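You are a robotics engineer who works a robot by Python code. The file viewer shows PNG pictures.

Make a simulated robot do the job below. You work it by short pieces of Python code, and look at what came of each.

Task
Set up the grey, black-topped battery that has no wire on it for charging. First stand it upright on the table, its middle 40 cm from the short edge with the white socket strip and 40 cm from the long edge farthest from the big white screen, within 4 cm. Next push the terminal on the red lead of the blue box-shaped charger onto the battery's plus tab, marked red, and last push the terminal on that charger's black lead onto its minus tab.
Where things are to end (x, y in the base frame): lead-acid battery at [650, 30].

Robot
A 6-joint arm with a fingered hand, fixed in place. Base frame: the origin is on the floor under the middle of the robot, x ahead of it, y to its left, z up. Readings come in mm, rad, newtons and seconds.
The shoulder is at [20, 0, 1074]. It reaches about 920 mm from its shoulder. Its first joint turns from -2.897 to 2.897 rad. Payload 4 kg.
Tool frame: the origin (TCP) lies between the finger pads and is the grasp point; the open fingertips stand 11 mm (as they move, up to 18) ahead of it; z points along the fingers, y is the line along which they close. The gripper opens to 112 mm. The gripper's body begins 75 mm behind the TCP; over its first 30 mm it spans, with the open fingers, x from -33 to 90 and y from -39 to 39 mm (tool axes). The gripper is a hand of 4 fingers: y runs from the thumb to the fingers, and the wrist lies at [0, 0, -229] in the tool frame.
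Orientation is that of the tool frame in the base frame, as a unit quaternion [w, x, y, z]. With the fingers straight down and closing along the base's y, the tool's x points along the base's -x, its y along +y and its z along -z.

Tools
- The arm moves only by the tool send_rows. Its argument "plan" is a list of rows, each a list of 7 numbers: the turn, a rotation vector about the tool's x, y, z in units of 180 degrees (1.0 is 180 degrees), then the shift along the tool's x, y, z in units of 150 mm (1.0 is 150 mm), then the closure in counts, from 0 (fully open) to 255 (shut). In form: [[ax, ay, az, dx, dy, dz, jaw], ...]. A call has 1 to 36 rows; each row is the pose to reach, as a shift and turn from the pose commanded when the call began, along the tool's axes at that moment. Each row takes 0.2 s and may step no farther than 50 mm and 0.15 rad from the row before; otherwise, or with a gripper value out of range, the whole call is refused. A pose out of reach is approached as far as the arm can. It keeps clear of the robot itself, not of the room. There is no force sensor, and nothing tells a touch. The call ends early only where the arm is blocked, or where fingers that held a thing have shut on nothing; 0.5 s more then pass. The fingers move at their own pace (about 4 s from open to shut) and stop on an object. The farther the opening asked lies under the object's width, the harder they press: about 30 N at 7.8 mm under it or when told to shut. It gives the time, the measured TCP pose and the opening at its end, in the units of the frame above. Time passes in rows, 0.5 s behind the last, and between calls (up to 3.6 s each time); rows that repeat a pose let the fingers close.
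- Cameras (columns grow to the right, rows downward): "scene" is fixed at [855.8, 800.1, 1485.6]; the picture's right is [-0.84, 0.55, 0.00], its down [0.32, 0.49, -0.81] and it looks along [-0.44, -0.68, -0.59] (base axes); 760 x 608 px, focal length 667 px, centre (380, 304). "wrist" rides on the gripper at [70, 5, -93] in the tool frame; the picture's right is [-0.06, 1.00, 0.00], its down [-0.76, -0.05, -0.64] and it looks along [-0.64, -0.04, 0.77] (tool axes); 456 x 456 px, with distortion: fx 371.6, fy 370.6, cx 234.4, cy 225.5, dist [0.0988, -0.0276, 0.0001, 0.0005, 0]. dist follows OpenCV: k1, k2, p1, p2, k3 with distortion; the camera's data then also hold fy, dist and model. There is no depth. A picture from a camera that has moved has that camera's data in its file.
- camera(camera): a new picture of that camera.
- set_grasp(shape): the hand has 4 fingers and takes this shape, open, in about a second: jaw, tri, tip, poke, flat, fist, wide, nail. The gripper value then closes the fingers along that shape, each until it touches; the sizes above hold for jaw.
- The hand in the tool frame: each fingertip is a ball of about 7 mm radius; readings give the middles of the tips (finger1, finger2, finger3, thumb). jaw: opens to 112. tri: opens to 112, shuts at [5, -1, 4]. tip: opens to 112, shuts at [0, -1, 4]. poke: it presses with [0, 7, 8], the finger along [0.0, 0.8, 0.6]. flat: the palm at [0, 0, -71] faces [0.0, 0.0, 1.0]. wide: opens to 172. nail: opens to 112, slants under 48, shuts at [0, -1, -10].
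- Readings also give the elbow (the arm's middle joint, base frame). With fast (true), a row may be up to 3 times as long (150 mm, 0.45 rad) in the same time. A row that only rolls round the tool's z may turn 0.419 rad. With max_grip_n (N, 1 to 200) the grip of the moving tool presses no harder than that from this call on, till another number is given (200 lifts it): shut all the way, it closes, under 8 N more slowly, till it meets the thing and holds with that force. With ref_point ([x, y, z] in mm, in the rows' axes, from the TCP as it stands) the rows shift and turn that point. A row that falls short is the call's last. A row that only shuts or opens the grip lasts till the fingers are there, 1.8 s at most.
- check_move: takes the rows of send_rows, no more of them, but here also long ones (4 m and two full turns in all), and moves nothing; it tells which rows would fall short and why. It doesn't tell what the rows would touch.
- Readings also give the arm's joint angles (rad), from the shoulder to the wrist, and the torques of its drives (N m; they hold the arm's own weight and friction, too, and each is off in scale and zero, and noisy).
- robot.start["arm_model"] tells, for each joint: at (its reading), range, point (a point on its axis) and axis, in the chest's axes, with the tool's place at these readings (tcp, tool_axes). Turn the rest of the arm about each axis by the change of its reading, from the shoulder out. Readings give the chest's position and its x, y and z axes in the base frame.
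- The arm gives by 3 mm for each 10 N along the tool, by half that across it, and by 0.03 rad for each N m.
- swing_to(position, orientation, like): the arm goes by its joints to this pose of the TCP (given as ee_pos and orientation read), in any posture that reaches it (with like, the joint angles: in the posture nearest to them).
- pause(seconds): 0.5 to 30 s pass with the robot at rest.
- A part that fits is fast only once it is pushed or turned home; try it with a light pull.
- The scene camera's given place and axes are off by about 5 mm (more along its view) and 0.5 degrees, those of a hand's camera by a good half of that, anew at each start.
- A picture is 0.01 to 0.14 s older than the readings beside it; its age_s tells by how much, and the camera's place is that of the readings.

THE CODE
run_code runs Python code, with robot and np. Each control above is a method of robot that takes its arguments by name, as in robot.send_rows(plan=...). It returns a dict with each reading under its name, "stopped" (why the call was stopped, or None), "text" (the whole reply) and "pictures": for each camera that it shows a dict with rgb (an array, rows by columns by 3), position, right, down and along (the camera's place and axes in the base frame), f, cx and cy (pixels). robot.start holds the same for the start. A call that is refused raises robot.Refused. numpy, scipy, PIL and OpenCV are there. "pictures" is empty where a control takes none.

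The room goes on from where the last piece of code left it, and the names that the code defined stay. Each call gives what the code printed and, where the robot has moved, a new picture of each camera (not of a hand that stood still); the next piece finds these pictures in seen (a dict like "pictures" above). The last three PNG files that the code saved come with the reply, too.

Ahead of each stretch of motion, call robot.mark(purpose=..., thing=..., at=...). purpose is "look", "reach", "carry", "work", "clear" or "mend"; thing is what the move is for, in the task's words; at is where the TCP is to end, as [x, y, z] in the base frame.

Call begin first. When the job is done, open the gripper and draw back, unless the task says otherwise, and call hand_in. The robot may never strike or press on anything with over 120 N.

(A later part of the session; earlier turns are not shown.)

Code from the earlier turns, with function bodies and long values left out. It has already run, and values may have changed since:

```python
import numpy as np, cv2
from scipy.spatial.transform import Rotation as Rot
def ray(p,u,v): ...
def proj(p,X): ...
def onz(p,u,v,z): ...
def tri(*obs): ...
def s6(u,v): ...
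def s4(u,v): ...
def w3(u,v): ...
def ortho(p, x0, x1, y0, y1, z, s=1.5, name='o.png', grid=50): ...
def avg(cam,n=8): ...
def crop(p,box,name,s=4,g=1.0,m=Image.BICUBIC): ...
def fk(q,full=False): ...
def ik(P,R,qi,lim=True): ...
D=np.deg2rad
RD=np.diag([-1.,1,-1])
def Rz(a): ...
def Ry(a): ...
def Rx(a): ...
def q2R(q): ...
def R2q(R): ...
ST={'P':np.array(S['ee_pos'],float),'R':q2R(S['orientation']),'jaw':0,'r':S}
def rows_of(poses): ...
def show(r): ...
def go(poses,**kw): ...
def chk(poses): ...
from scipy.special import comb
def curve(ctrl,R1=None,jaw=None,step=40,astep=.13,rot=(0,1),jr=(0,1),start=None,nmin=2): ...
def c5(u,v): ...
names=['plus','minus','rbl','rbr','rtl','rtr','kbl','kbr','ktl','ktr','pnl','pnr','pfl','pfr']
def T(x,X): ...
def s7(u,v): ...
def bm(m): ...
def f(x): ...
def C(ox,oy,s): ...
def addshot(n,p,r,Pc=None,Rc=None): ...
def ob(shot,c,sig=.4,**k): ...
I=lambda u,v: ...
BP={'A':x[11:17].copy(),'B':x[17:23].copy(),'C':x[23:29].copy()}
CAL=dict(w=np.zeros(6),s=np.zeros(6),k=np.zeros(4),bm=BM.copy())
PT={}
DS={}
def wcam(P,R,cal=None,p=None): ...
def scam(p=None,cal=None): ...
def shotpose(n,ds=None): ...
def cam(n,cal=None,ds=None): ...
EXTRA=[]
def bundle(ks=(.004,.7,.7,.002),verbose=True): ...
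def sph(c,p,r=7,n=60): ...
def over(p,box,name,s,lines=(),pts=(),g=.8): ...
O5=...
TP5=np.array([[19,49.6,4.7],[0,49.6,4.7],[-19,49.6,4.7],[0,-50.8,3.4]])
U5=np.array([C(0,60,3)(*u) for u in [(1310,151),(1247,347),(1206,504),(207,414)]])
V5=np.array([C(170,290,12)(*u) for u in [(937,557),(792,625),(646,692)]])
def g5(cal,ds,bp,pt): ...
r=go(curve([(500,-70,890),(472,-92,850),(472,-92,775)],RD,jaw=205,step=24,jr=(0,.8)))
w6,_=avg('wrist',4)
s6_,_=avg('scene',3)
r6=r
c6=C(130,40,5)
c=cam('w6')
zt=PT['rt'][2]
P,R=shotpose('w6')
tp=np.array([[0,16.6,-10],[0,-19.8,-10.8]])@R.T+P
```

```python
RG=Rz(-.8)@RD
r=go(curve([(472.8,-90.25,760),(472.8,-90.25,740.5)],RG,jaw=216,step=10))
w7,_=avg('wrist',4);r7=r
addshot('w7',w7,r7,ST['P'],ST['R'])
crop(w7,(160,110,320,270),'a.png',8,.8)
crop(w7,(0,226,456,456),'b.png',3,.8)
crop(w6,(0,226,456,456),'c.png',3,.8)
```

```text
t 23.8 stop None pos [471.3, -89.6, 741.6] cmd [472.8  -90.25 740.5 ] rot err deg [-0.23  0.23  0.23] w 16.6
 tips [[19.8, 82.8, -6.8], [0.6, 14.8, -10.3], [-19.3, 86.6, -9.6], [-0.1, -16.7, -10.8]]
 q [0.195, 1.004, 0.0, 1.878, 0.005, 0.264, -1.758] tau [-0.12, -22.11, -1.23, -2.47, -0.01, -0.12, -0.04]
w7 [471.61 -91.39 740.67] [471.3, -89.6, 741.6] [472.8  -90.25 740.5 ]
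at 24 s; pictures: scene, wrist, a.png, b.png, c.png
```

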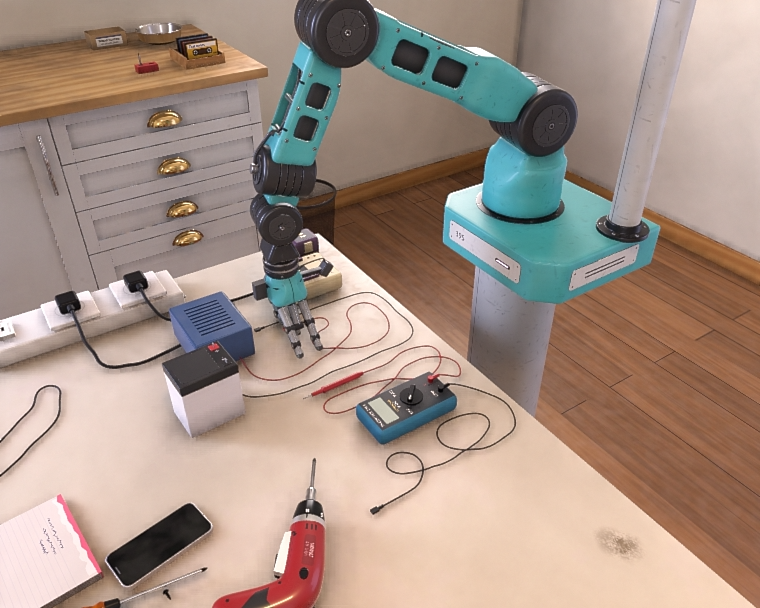

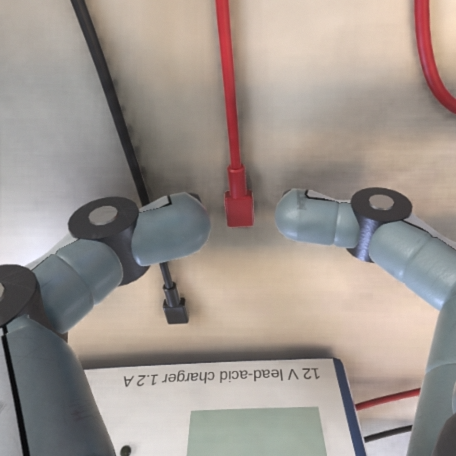

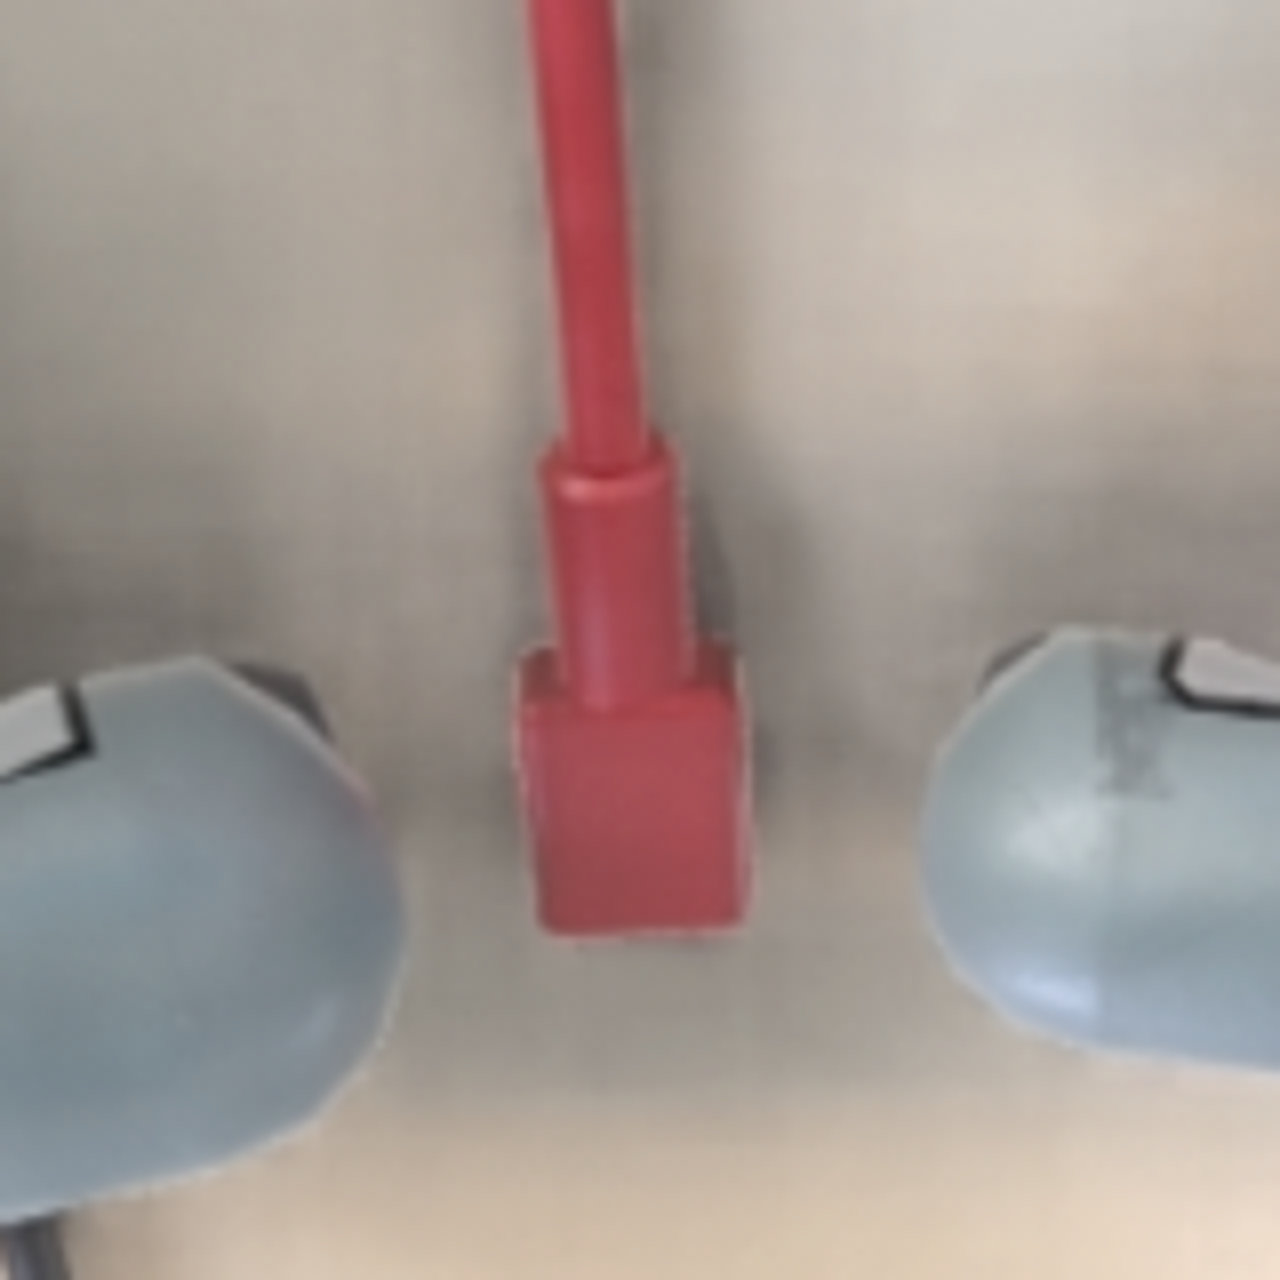

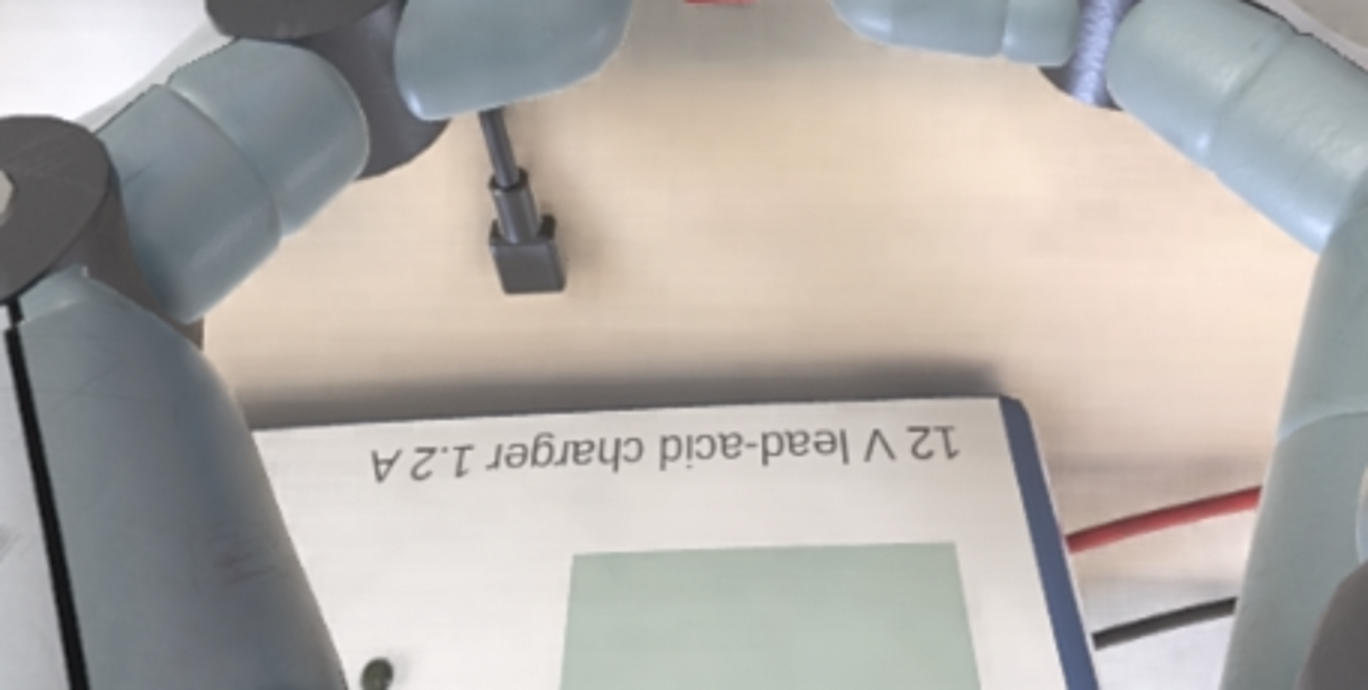

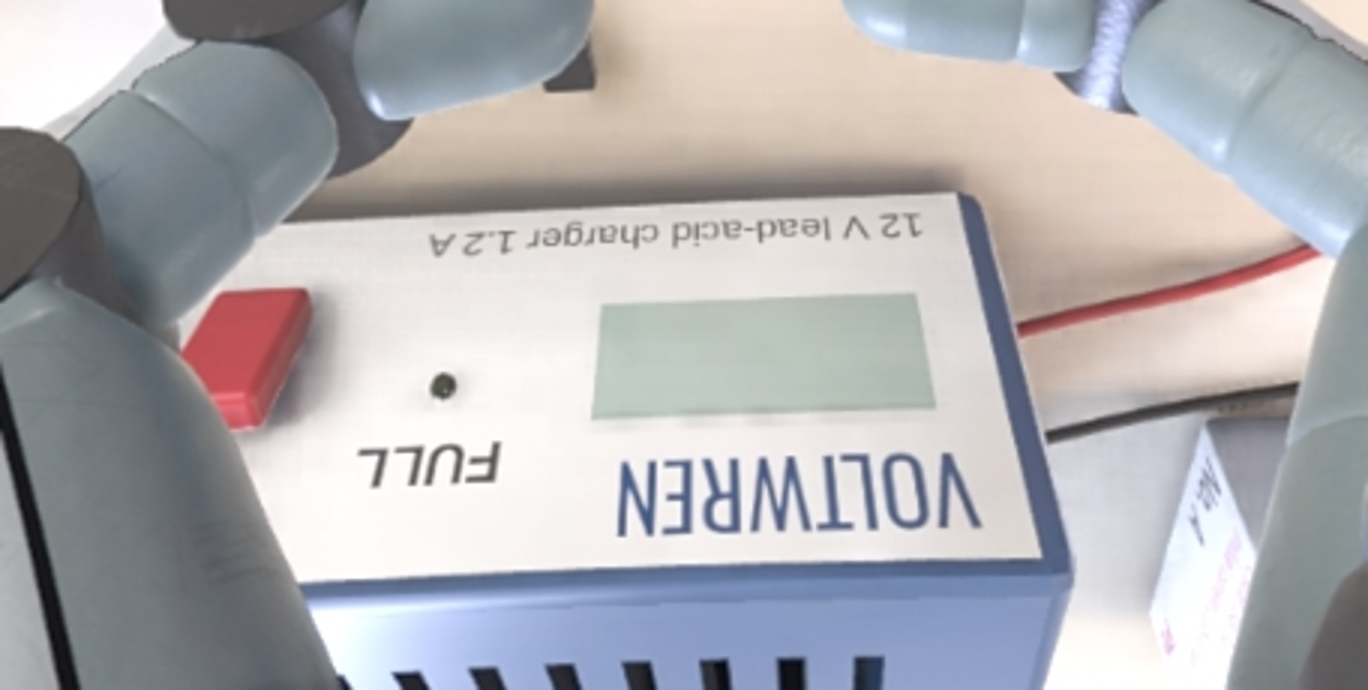

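```python
ob('w6',C(220,100,16),tfl=(207,1050),tfr=(545,1030),trl=(190,548),trr=(522,535),tb=(338,232))
ob('w7',C(160,110,8),tfl=(540,938),tfr=(750,926),trl=(525,652),trr=(732,638),tb=(607,488))
ob('w6',C(0,226,3),d1=(602,304),d2=(917,293),led=(443,386),lc=(957,192));ob('w7',C(0,226,3),d1=(574,555),d2=(956,542),led=(376,675),lc=(999,396),kfl=(504,294),kfr=(565,291))
ob('w6',c6,kfl=(258,1082),kfr=(342,1079))
sd=bundle()
P,R=shotpose('w7');print(P)
for n in ['tfl','tfr','trl','trr','tb']: print(n,R.T@(PT[n]-P))
c=cam('w6')
for uv in [(308,289),(258,428),(218,293)]:
    o,d=ray(c,*C(0,226,3)(*uv));print('button',o+d*(546-o[0])/d[0])
c=cam('w5');Rb=Rot.from_rotvec(BP['D'][3:])
for uv in [(592,196),(933,170)]:
    o,d=ray(c,*w3(*uv));o=Rb.inv().apply(o-BP['D'][:3]);d=Rb.inv().apply(d);print([o+d*(z-o[2])/d[2] for z in (-99,-101,-103)])
```

```text
s rms 0.17 []
w0 rms 0.17 []
w1 rms 0.23 []
w2 rms 0.22 []
w3 rms 0.36 []
w5 rms 0.22 []
w6 rms 0.07 []
w7 rms 0.06 []
cost 37.006675647579755
w [-2.79  2.95 10.25] [0.04 0.25 0.15] sd [0.46 0.44 0.73] [0.12 0.13 0.11]
s [-0.29 -0.75  7.03] [ 0.05 -0.07  0.03] sd [3.36 2.99 2.53] [0.18 0.19 0.12]
k [0.0014, -0.099, -0.1392, 0.0004] bm [11.73 21.99  2.45  0.12  6.89 12.53 71.16 27.95 -0.3   0.97 -0.16] cam in tool [ 61.55   1.54 -86.84]
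w0 [0.01 0.06 0.12] [ 0.03 -0.01 -0.01]
w1 [-0.08 -0.03  0.05] [-0.02  0.    0.08]
w2 [ 0.09 -0.03 -0.18] [ 0.02 -0.04 -0.05]
w3 [-0. -0. -0.] [ 0. -0. -0.]
w5 [0.07 0.01 0.06] [-0.01  0.04  0.01]
w6 [ 0.26  0.03 -0.04] [ 0.   -0.   -0.02]
w7 [-0.35 -0.02 -0.01] [-0.   -0.    0.02]
A [352.37 454.55 841.52] [  0.01   0.04 -83.41] [0.53 0.5  0.75]
B [352.36 454.46 841.56] [ -0.04  -0.1  -83.5 ] [0.57 0.57 0.74]
C [648.52  31.2  857.36] [-1.91  7.43  2.78] [0.66 0.63 0.82]
D [636.12  30.2  841.51] [ 0.01 -0.04  2.67] [0.67 0.6  0.76]
d1 [ 544.44 -113.29  766.88] [3.18 0.75 1.95]
d2 [545.3  -68.77 766.46] [3.2  0.71 1.96]
dt [586.14 220.13 763.74] [0.71 0.89 1.12]
kfl [ 520.52 -119.93  747.66] [2.75 0.9  2.46]
kfr [ 520.89 -112.76  747.44] [2.78 0.76 2.48]
kt [ 519.58 -117.01  741.45] [0.92 1.83 1.45]
l1 [446.42 226.64 770.44] [0.51 0.77 0.9 ]
l2 [468.6  226.83 770.7 ] [0.51 0.73 0.89]
l3 [469.84 174.69 770.78] [0.54 0.81 0.93]
l4 [446.81 174.8  770.34] [0.53 0.79 0.92]
lc [545.25 -60.02 748.6 ] [3.35 0.89 2.45]
led [ 545.35 -134.14  777.93] [3.13 1.14 1.69]
mt [554.69 325.01 741.41] [0.72 0.79 1.13]
mx [460.78 305.12 742.54] [0.69 0.74 1.13]
pr [520.31  89.38 745.67] [0.66 0.98 1.07]
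rt [474.66 -91.3  741.34] [0.73 0.54 1.14]
rx [425.17   4.2  740.61] [0.78 1.63 1.36]
tb [458.65 -91.14 748.49] [1.62 0.51 3.09]
tfl [477.54 -94.94 747.35] [1.93 0.52 2.75]
tfr [477.48 -87.52 747.44] [1.94 0.5  2.76]
trl [466.61 -94.53 745.45] [1.76 0.53 3.01]
trr [467.27 -87.57 744.45] [1.8  0.5  3.07]
[471.55 -90.44 740.92]
tfl [-6.03 -4.46 -6.43]
tfr [-5.89  2.97 -6.55]
trl [ 4.9  -4.16 -4.51]
trr [ 4.32  2.81 -3.52]
tb [12.91 -0.87 -7.53]
button [ 546.   -157.46  760.58]
button [ 546.   -157.88  782.11]
button [ 546.   -170.7   760.38]
[array([-12.46, -33.8 , -99.  ]), array([ -11.98,  -34.02, -101.  ]), array([ -11.5 ,  -34.24, -103.  ])]
[array([-11.93,  33.19, -99.  ]), array([ -11.45,   33.54, -101.  ]), array([ -10.97,   33.88, -103.  ])]
at 24 s; pictures: none, as the robot has not moved
```

```python
def g7(cal,ds,bp,pt):
    m=(pt['tfl']+pt['tfr']+pt['trl']+pt['trr'])/4
    return np.r_[(m-pt['rt'])/.3,(pt['kfl'][2]-pt['tfl'][2])/.1,(pt['kfr'][2]-pt['tfl'][2])/.1,(pt['tfr'][2]-pt['tfl'][2])/.1,(pt['trr'][2]-pt['trl'][2])/.1,(pt['tfl'][2]-pt['trl'][2]-4)/.4,(pt['kt'][2]-pt['rt'][2])/.3,(pt['mt'][2]-pt['rt'][2])/.3,(pt['kfl'][0]-pt['kt'][0]-5.3)/.6,(pt['d1'][0]-pt['lc'][0])/.5]
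EXTRA[:]=[g5,g7]
sd=bundle(verbose=False)
for n in ['w6','w7']: print(n,DS[n][:3],np.rad2deg(DS[n][3:]))
P,R=shotpose('w7');print(P,CAL['w'][:3],BP['D'][:3])
for n in ['tfl','tfr','trl','trr','tb','rt','kfl','kfr','lc','d1']: print(n,PT[n],sd[3][n],R.T@(PT[n]-P))
```

```text
w6 [0.39 0.   0.33] [-0.01 -0.02 -0.01]
w7 [-0.5   0.05 -0.53] [0.01 0.01 0.02]
[471.4  -90.36 740.4 ] [-2.77  2.87 10.35] [636.09  30.2  841.6 ]
tfl [479.95 -95.1  743.82] [0.68 0.51 0.9 ] [-8.59 -4.65 -3.43]
tfr [479.96 -87.41 743.81] [0.68 0.49 0.9 ] [-8.51  3.04 -3.45]
trl [469.76 -94.79 739.96] [0.65 0.51 0.94] [ 1.6  -4.44  0.45]
trr [469.82 -87.46 739.96] [0.64 0.5  0.94] [1.62 2.89 0.44]
tb [460.88 -91.19 744.05] [0.87 0.51 1.49] [10.52 -0.95 -3.62]
rt [474.8  -91.26 741.82] [0.65 0.52 0.89] [-3.4  -0.86 -1.43]
kfl [ 524.86 -121.07  743.82] [0.93 0.59 0.9 ] [-53.79 -30.11  -3.49]
kfr [ 524.96 -113.56  743.82] [0.94 0.56 0.91] [-53.81 -22.59  -3.51]
lc [549.37 -59.07 745.6 ] [1.55 0.59 1.23] [-77.59  32.17  -5.49]
d1 [ 549.29 -114.09  764.03] [1.54 0.6  1.05] [-78.09 -22.9  -23.79]
at 24 s; pictures: none, as the robot has not moved
```

```python
pl=[(np.array([473.4,-90.2,737.7]),RG,216),(np.array([473.6,-90.2,735.5]),RG,216),(np.array([473.6,-90.2,735.5]),RG,255)]
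r=go(pl,max_grip_n=5)
w8,_=avg('wrist',4);r8=r
crop(w8,(160,130,320,290),'a.png',8,.8)
```

```text
t 26.0 stop None pos [472.5, -89.6, 737.8] cmd [473.6 -90.2 735.5] rot err deg [ 0.11 -0.    0.23] w 4.2
 tips [[19.8, 82.8, -6.8], [0.1, 5.8, -10.0], [-18.5, 83.1, -6.8], [-0.6, -11.1, -10.9]]
 q [0.197, 1.012, 0.0, 1.871, -0.002, 0.262, -1.758] tau [1.28, -20.34, -1.17, -2.68, 0.56, -0.13, 0.06]
at 26 s; pictures: scene, wrist, a.png
```

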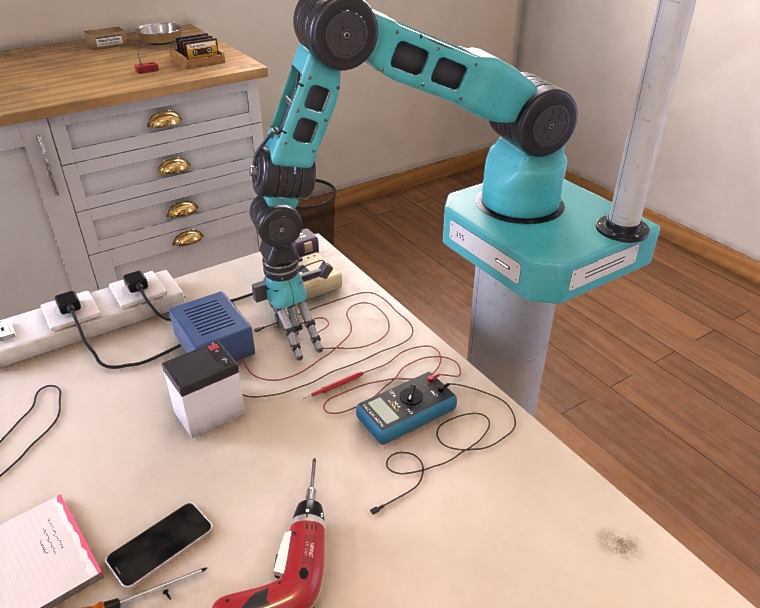

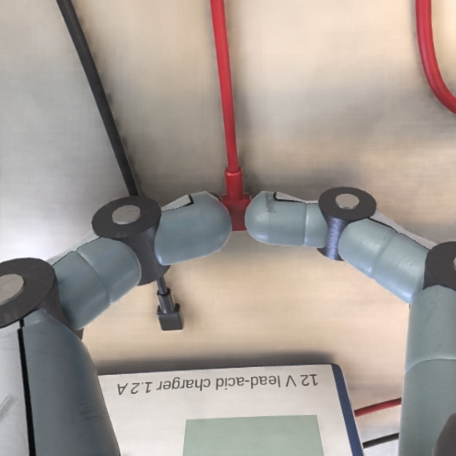

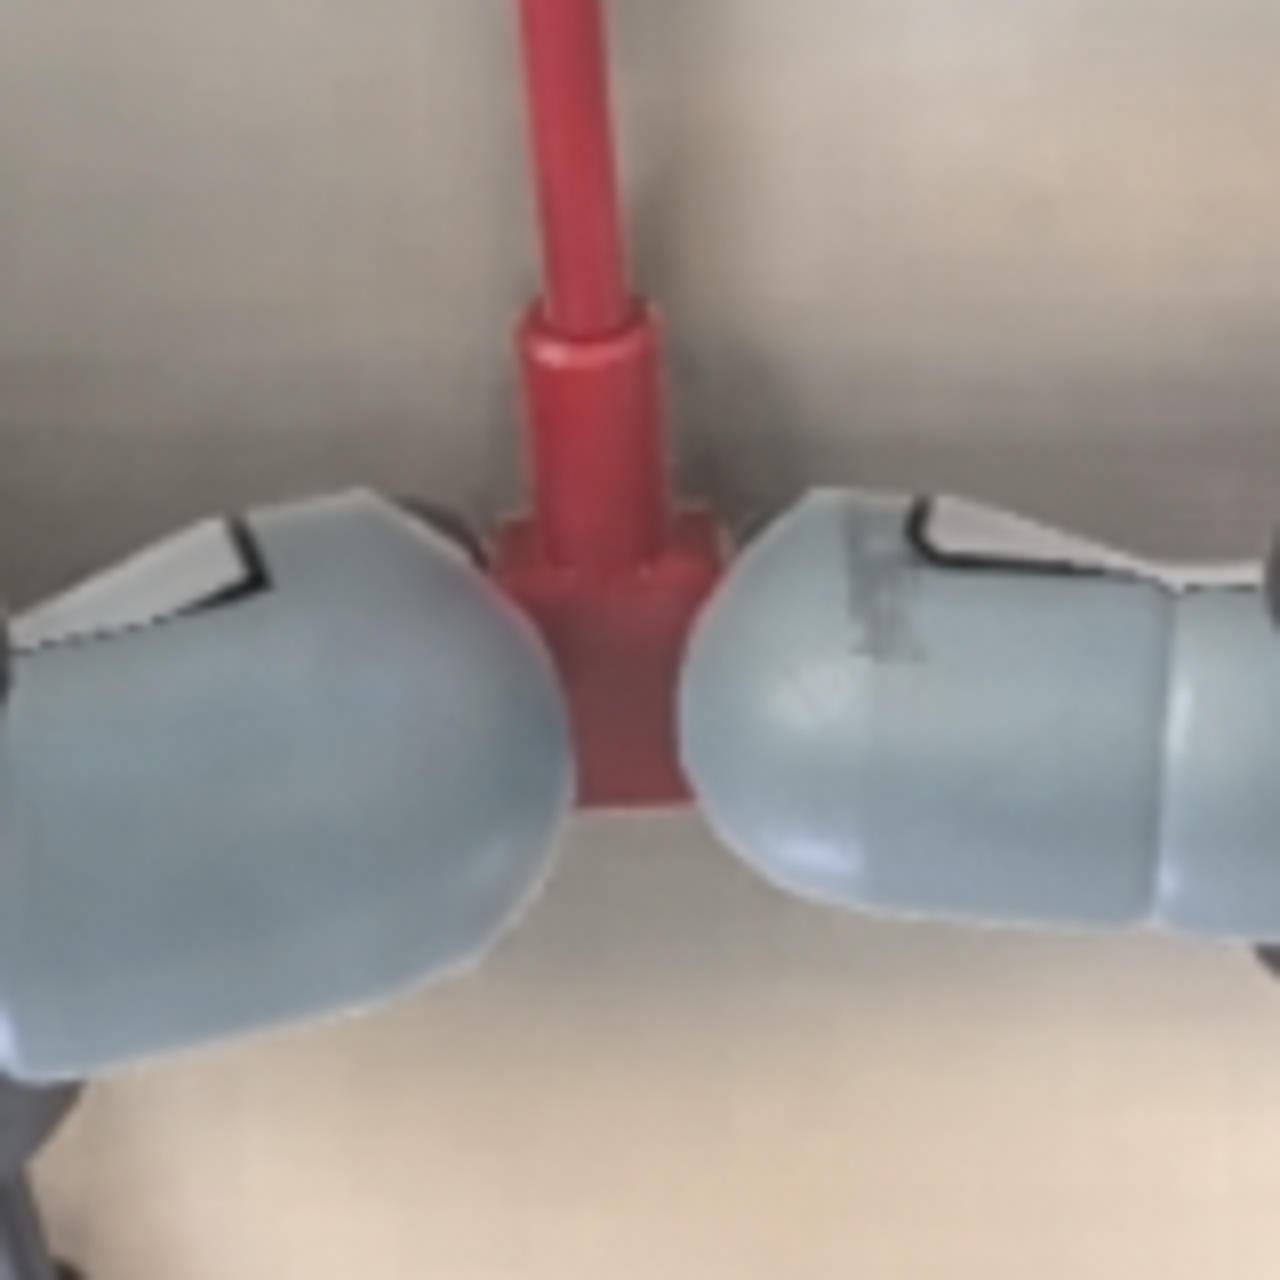

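```python
robot.mark(purpose='carry',thing='terminal on the red lead',at=[642,7,862])
pl=[(ST['P']+[0,0,d],RG,255) for d in (6,14,22,30,38)]
r=go(pl)
w9,_=avg('wrist',4);r9=r
crop(w9,(160,130,320,290),'a.png',8,.8)
crop(seen['scene'],(220,250,400,400),'c.png',7,.8)
```

```text
t 27.4 stop None pos [472.3, -91.4, 775.3] cmd [473.6 -90.2 773.5] rot err deg [-0.34  0.12  0.23] w 2.3
 tips [[19.4, 75.5, -2.7], [0.1, 5.8, -10.0], [-19.4, 75.7, -1.8], [-0.6, -11.1, -10.9]]
 q [0.195, 0.923, 0.0, 1.901, 0.005, 0.319, -1.756] tau [0.48, -21.12, -0.97, -2.37, -0.02, -0.05, 0.02]
at 27 s; pictures: scene, wrist, a.png, c.png
```

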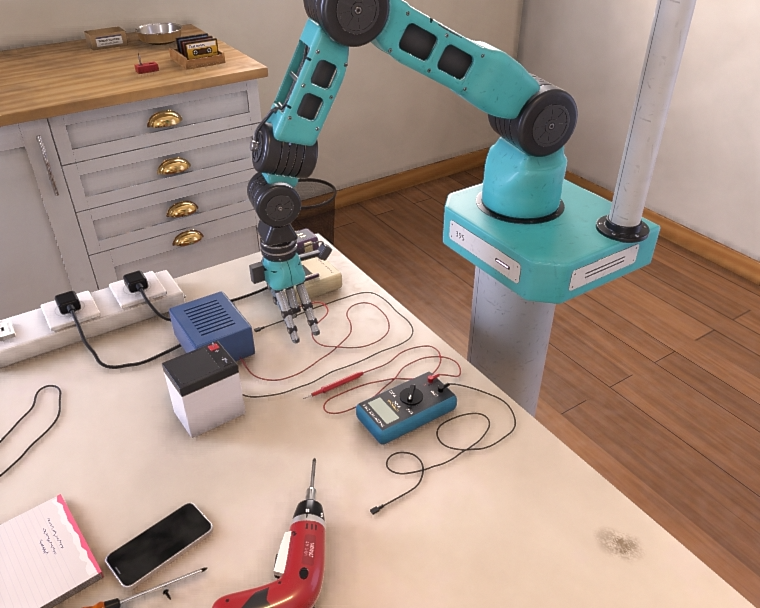

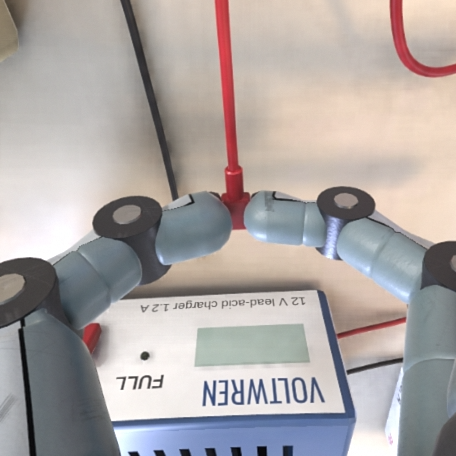

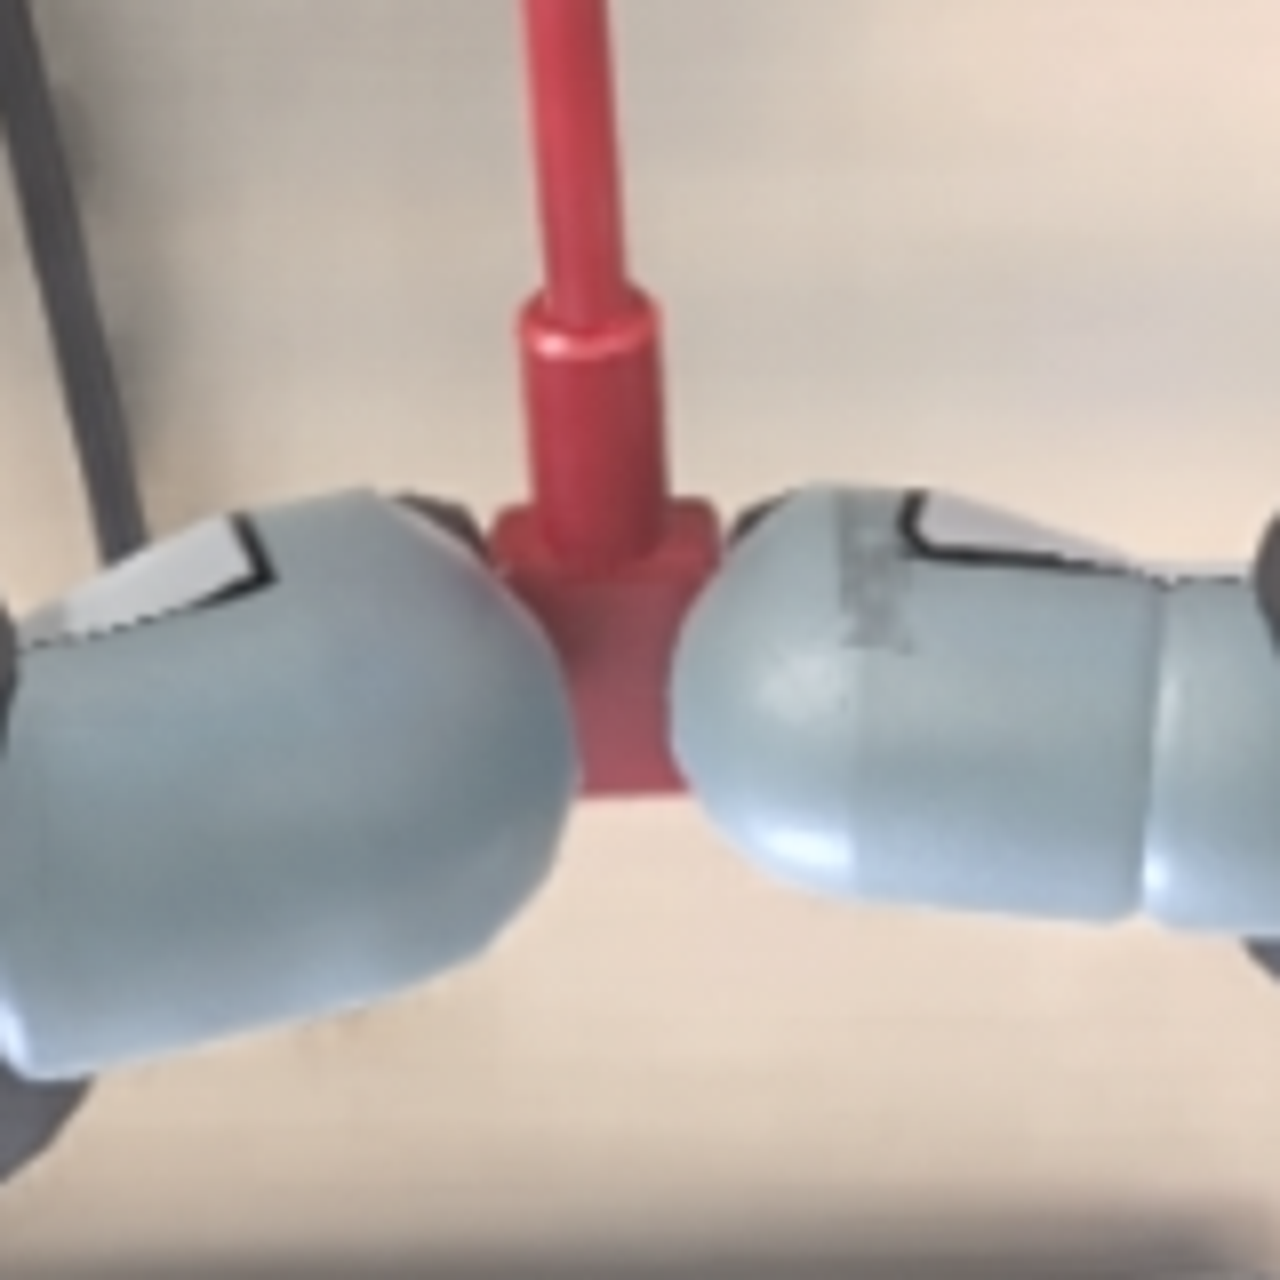

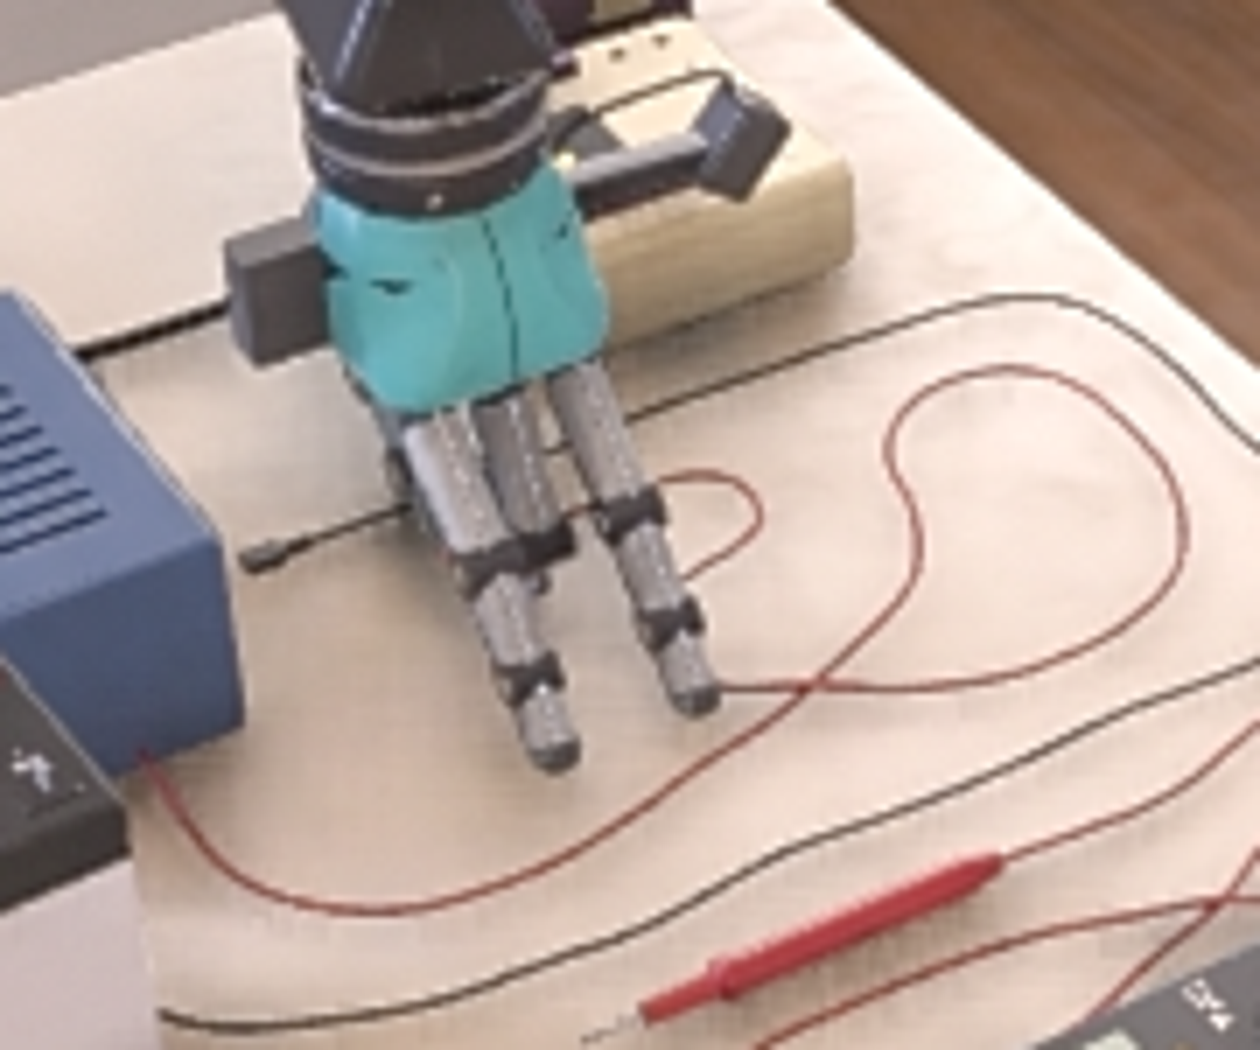

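```python
def azi(P): return np.rad2deg(np.arctan2(P[1]-.9,P[0]-18.9))
def RR(P,pitch,roll,daz=0): return Rz(azi(P)+daz)@Ry(-pitch)@RD@Rz(roll)
def sm(s,a,b):
    t=np.clip((s-a)/(b-a),0,1);return .4*t+.6*(3*t*t-2*t**3)
def bez(Cc,s):
    Cc=np.array(Cc,float);m=len(Cc)-1
    return sum(comb(m,k)*s**k*(1-s)**(m-k)*Cc[k] for k in range(m+1))
def steps(pl):
    a=[(ST['P'],ST['R'],0)]+pl
    return max(np.linalg.norm(a[i+1][0]-a[i][0]) for i in range(len(pl))),max(Rot.from_matrix(a[i+1][1]@a[i][1].T).magnitude() for i in range(len(pl)))
roll0=azi(ST['P'])+.8
N=36;path=[]
for i in range(1,N+1):
    s=i/N;P=bez([ST['P'],(470,-85,880),(480,-30,880),(560,0,900),(625,6,878)],sm(s,0,1))
    path.append((P,RR(P,90*sm(s,.25,1),roll0+(180-roll0)*sm(s,.03,.92)),255))
print(steps(path))
q=np.array(ST['r']['joint angles'])
for P,R,_ in path[1::2]:
    q,e=ik(P,R,q);print(P,q,round(e,3),(P+R@[-19,80,-5]),(P+R@[19,80,-5])[2].round())
chk(path)
```

```text
(np.float64(8.736808981945202), 0.14420810931852754)
[473.27 -89.41 784.77] [ 0.19  0.9   0.    1.91 -0.    0.33 -1.71] 0.0 [496.67 -10.58 789.77] 790.0
[473.07 -87.67 798.63] [ 0.19  0.87  0.    1.91 -0.    0.36 -1.59] 0.0 [505.84 -12.25 803.63] 804.0
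[473.3  -84.6  813.61] [ 0.18  0.83  0.    1.92 -0.    0.39 -1.42] 0.0 [517.41 -15.21 818.61] 819.0
[474.34 -79.96 828.43] [ 0.17  0.8   0.    1.92 -0.    0.42 -1.23] 0.0 [530.48 -19.87 833.43] 833.0
[476.66 -73.69 842.13] [ 0.16  0.76  0.    1.94 -0.    0.41 -1.  ] 0.0 [543.82 -26.44 848.72] 848.0
[480.7  -65.94 854.12] [ 0.14  0.72  0.    2.    0.    0.32 -0.76] 0.0 [555.98 -34.78 866.33] 864.0
[486.85 -57.05 864.13] [ 0.12  0.68  0.    2.06  0.    0.19 -0.5 ] 0.0 [565.57 -44.43 884.86] 881.0
[495.33 -47.48 872.12] [ 0.1   0.66  0.    2.13  0.    0.03 -0.24] 0.0 [571.47 -54.64 902.74] 900.0
[506.16 -37.76 878.22] [ 0.08  0.65  0.    2.2   0.   -0.16  0.03] 0.0 [573.43 -64.52 917.52] 918.0
[519.15 -28.42 882.62] [ 0.06  0.66  0.    2.26  0.   -0.37  0.3 ] 0.0 [572.46 -73.15 926.69] 933.0
[533.84 -19.89 885.51] [ 0.04  0.7   0.    2.3   0.   -0.61  0.56] 0.0 [570.57 -79.73 928.6 ] 942.0
[549.59 -12.52 887.06] [ 0.02  0.77  0.    2.32  0.   -0.84  0.8 ] 0.0 [570.14 -83.66 923.16] 944.0
[565.64  -6.48 887.38] [ 0.01  0.84  0.    2.31  0.01 -1.06  1.03] 0.0 [572.99 -84.79 911.88] 940.0
[581.18  -1.81 886.63] [-0.    0.93  0.    2.28  0.02 -1.26  1.24] 0.0 [579.72 -83.48 897.32] 930.0
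[595.44   1.56 884.98] [ 0.    1.02  0.    2.23 -0.04 -1.42  1.35] 0.0 [589.64 -80.57 882.24] 918.0
[607.81   3.83 882.72] [-0.    1.09  0.    2.17 -0.01 -1.54  1.51] 0.0 [601.08 -77.11 868.94] 906.0
[617.77   5.23 880.24] [-0.01  1.15  0.    2.11 -0.01 -1.63  1.56] 0.0 [612.19 -74.81 861.58] 900.0
[625.   6. 878.] [-0.01  1.2   0.    2.07 -0.01 -1.69  1.56] 0.0 [620.67 -74.04 859.  ] 897.0
every row is in reach
fingertips at the last pose, as now bent (base frame): [[623.0, -70.0, 897.0], [615.0, -2.0, 878.0], [623.0, -70.0, 859.0], [614.0, 16.0, 878.0]]
at 27 s; pictures: scene, wrist
```

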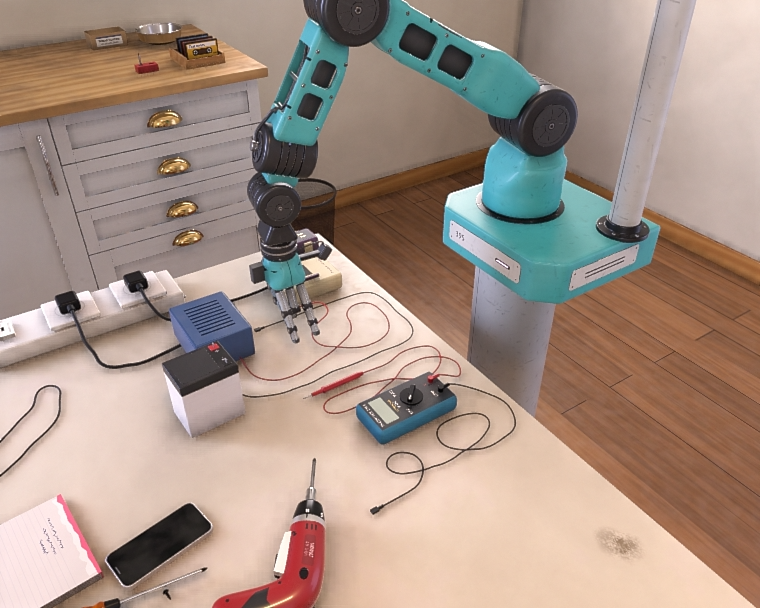

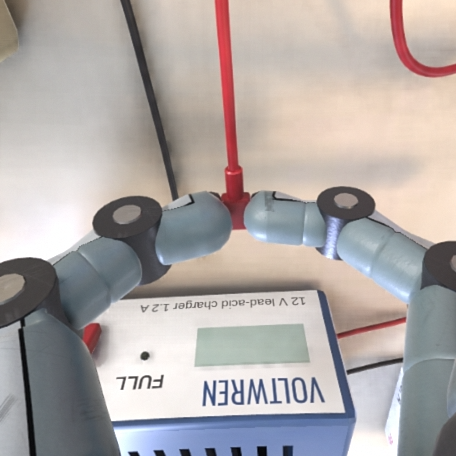

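```python
r=go(path[:18],max_grip_n=15)
w10,_=avg('wrist',3);r10=r
crop(w10,(160,130,320,290),'a.png',8,.8)
crop(robot.camera(camera='scene')['pictures']['scene'],(180,200,430,420),'c.png',5,.8)
```

```text
t 31.4 stop None pos [507.9, -37.9, 879.5] cmd [506.16 -37.76 878.22] rot err deg [-0.03 -0.15  0.06] w 0.9
 tips [[18.0, 72.0, -0.1], [0.2, 7.5, -8.7], [-19.6, 73.2, 0.7], [-0.6, -11.1, -10.9]]
 q [0.077, 0.646, 0.0, 2.201, 0.002, -0.161, 0.031] tau [0.16, -17.52, -1.53, -2.93, -0.13, -0.55, 0.01]
at 31 s; pictures: scene, wrist, a.png, c.png
```

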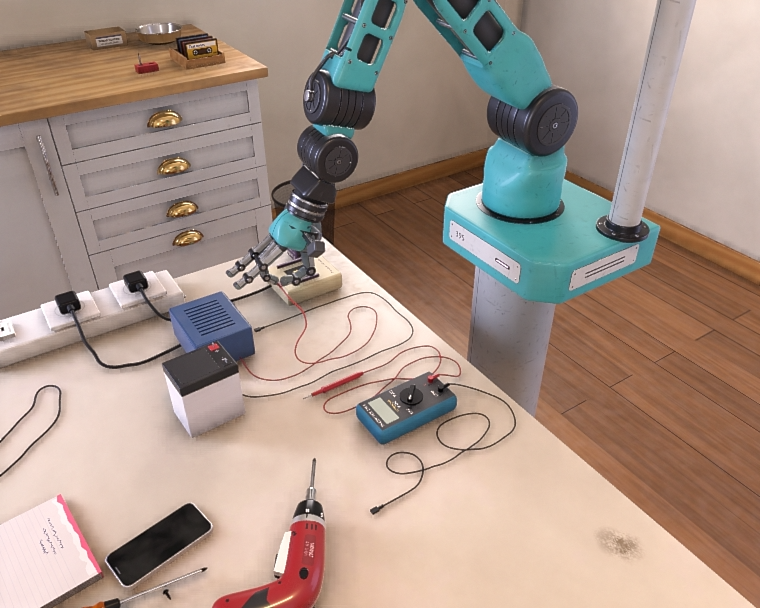

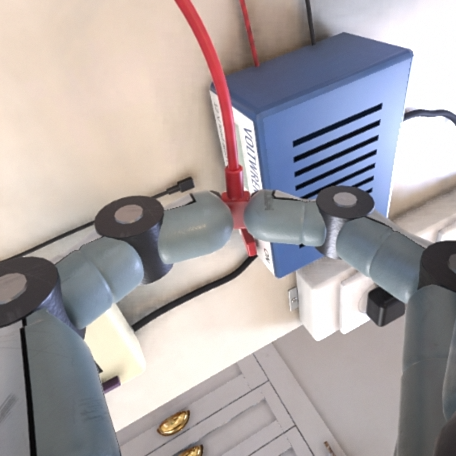

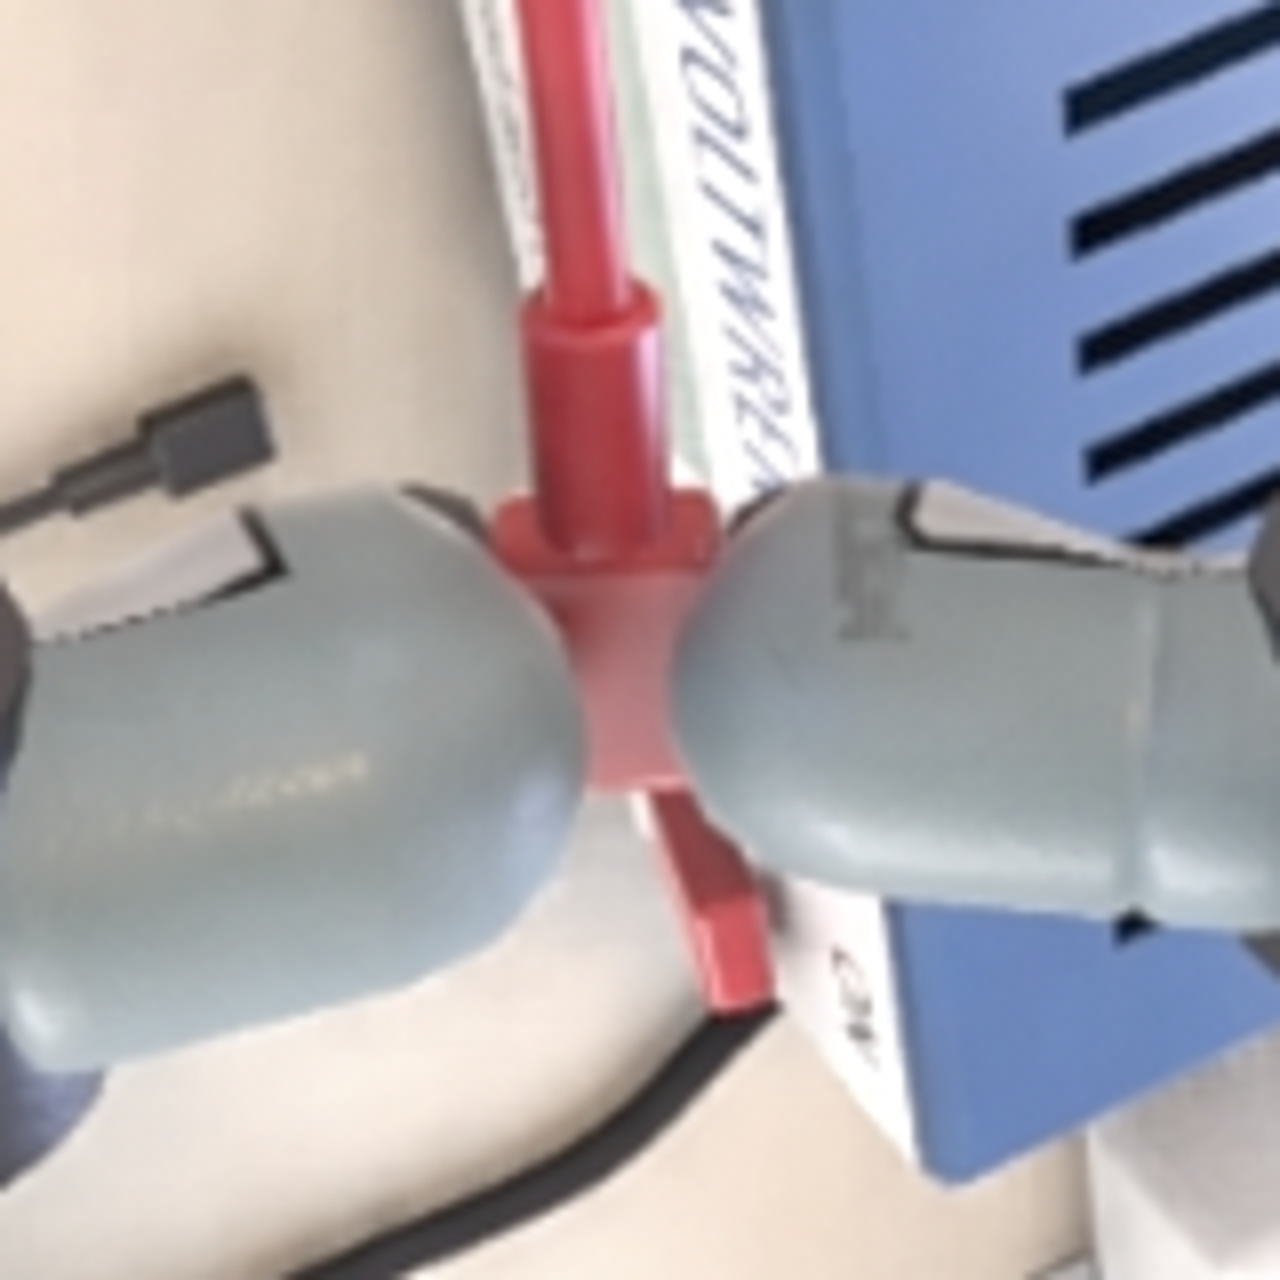

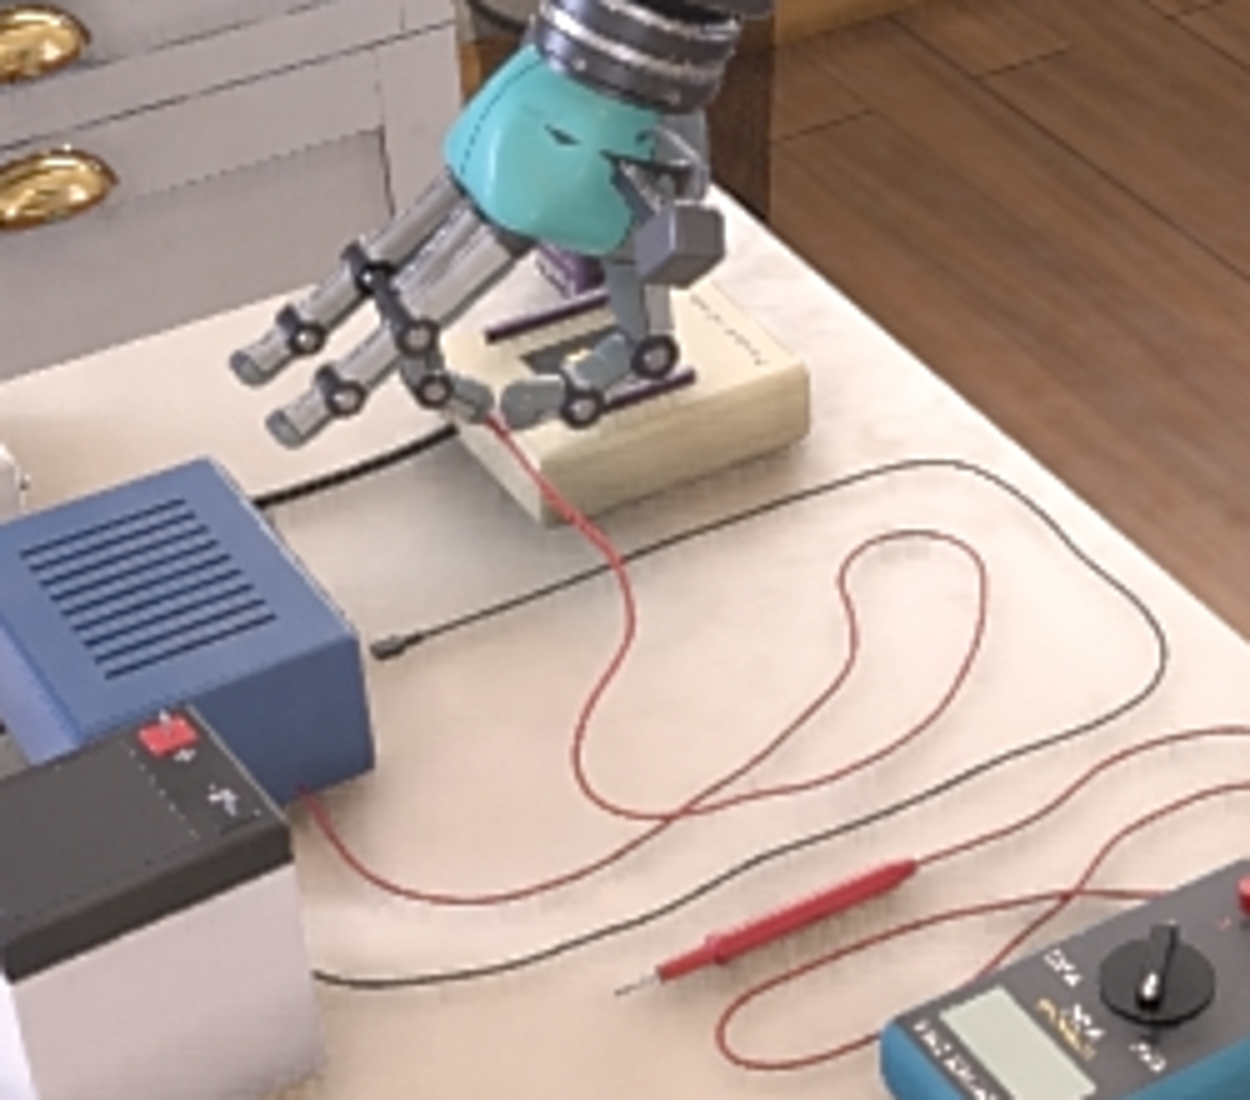

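```python
addshot('w10',w10,r10,ST['P'],ST['R'])
r=go(path[18:])
w11,_=avg('wrist',4);r11=r;s11,_=avg('scene',3)
addshot('w11',w11,r11,ST['P'],ST['R'])
crop(w11,(60,110,320,300),'a.png',5,.7)
crop(s11,(150,230,400,450),'c.png',5,.8)
```

```text
w10 [506.45 -35.92 877.8 ] [507.9, -37.9, 879.5] [506.16 -37.76 878.22]
t 35.4 stop None pos [623.0, 6.5, 878.2] cmd [625.   6. 878.] rot err deg [0.08 0.   0.09] w 0.9
 tips [[18.5, 73.1, -0.3], [0.2, 7.5, -8.7], [-19.6, 73.2, 0.7], [-0.6, -11.1, -10.9]]
 q [-0.01, 1.196, 0.0, 2.066, 0.002, -1.691, 1.574] tau [0.02, -21.66, -1.14, -1.56, -0.1, -0.82, 0.01]
w11 [624.45   6.98 878.85] [623.0, 6.5, 878.2] [625.   6. 878.]
at 35 s; pictures: scene, wrist, a.png, c.png
```

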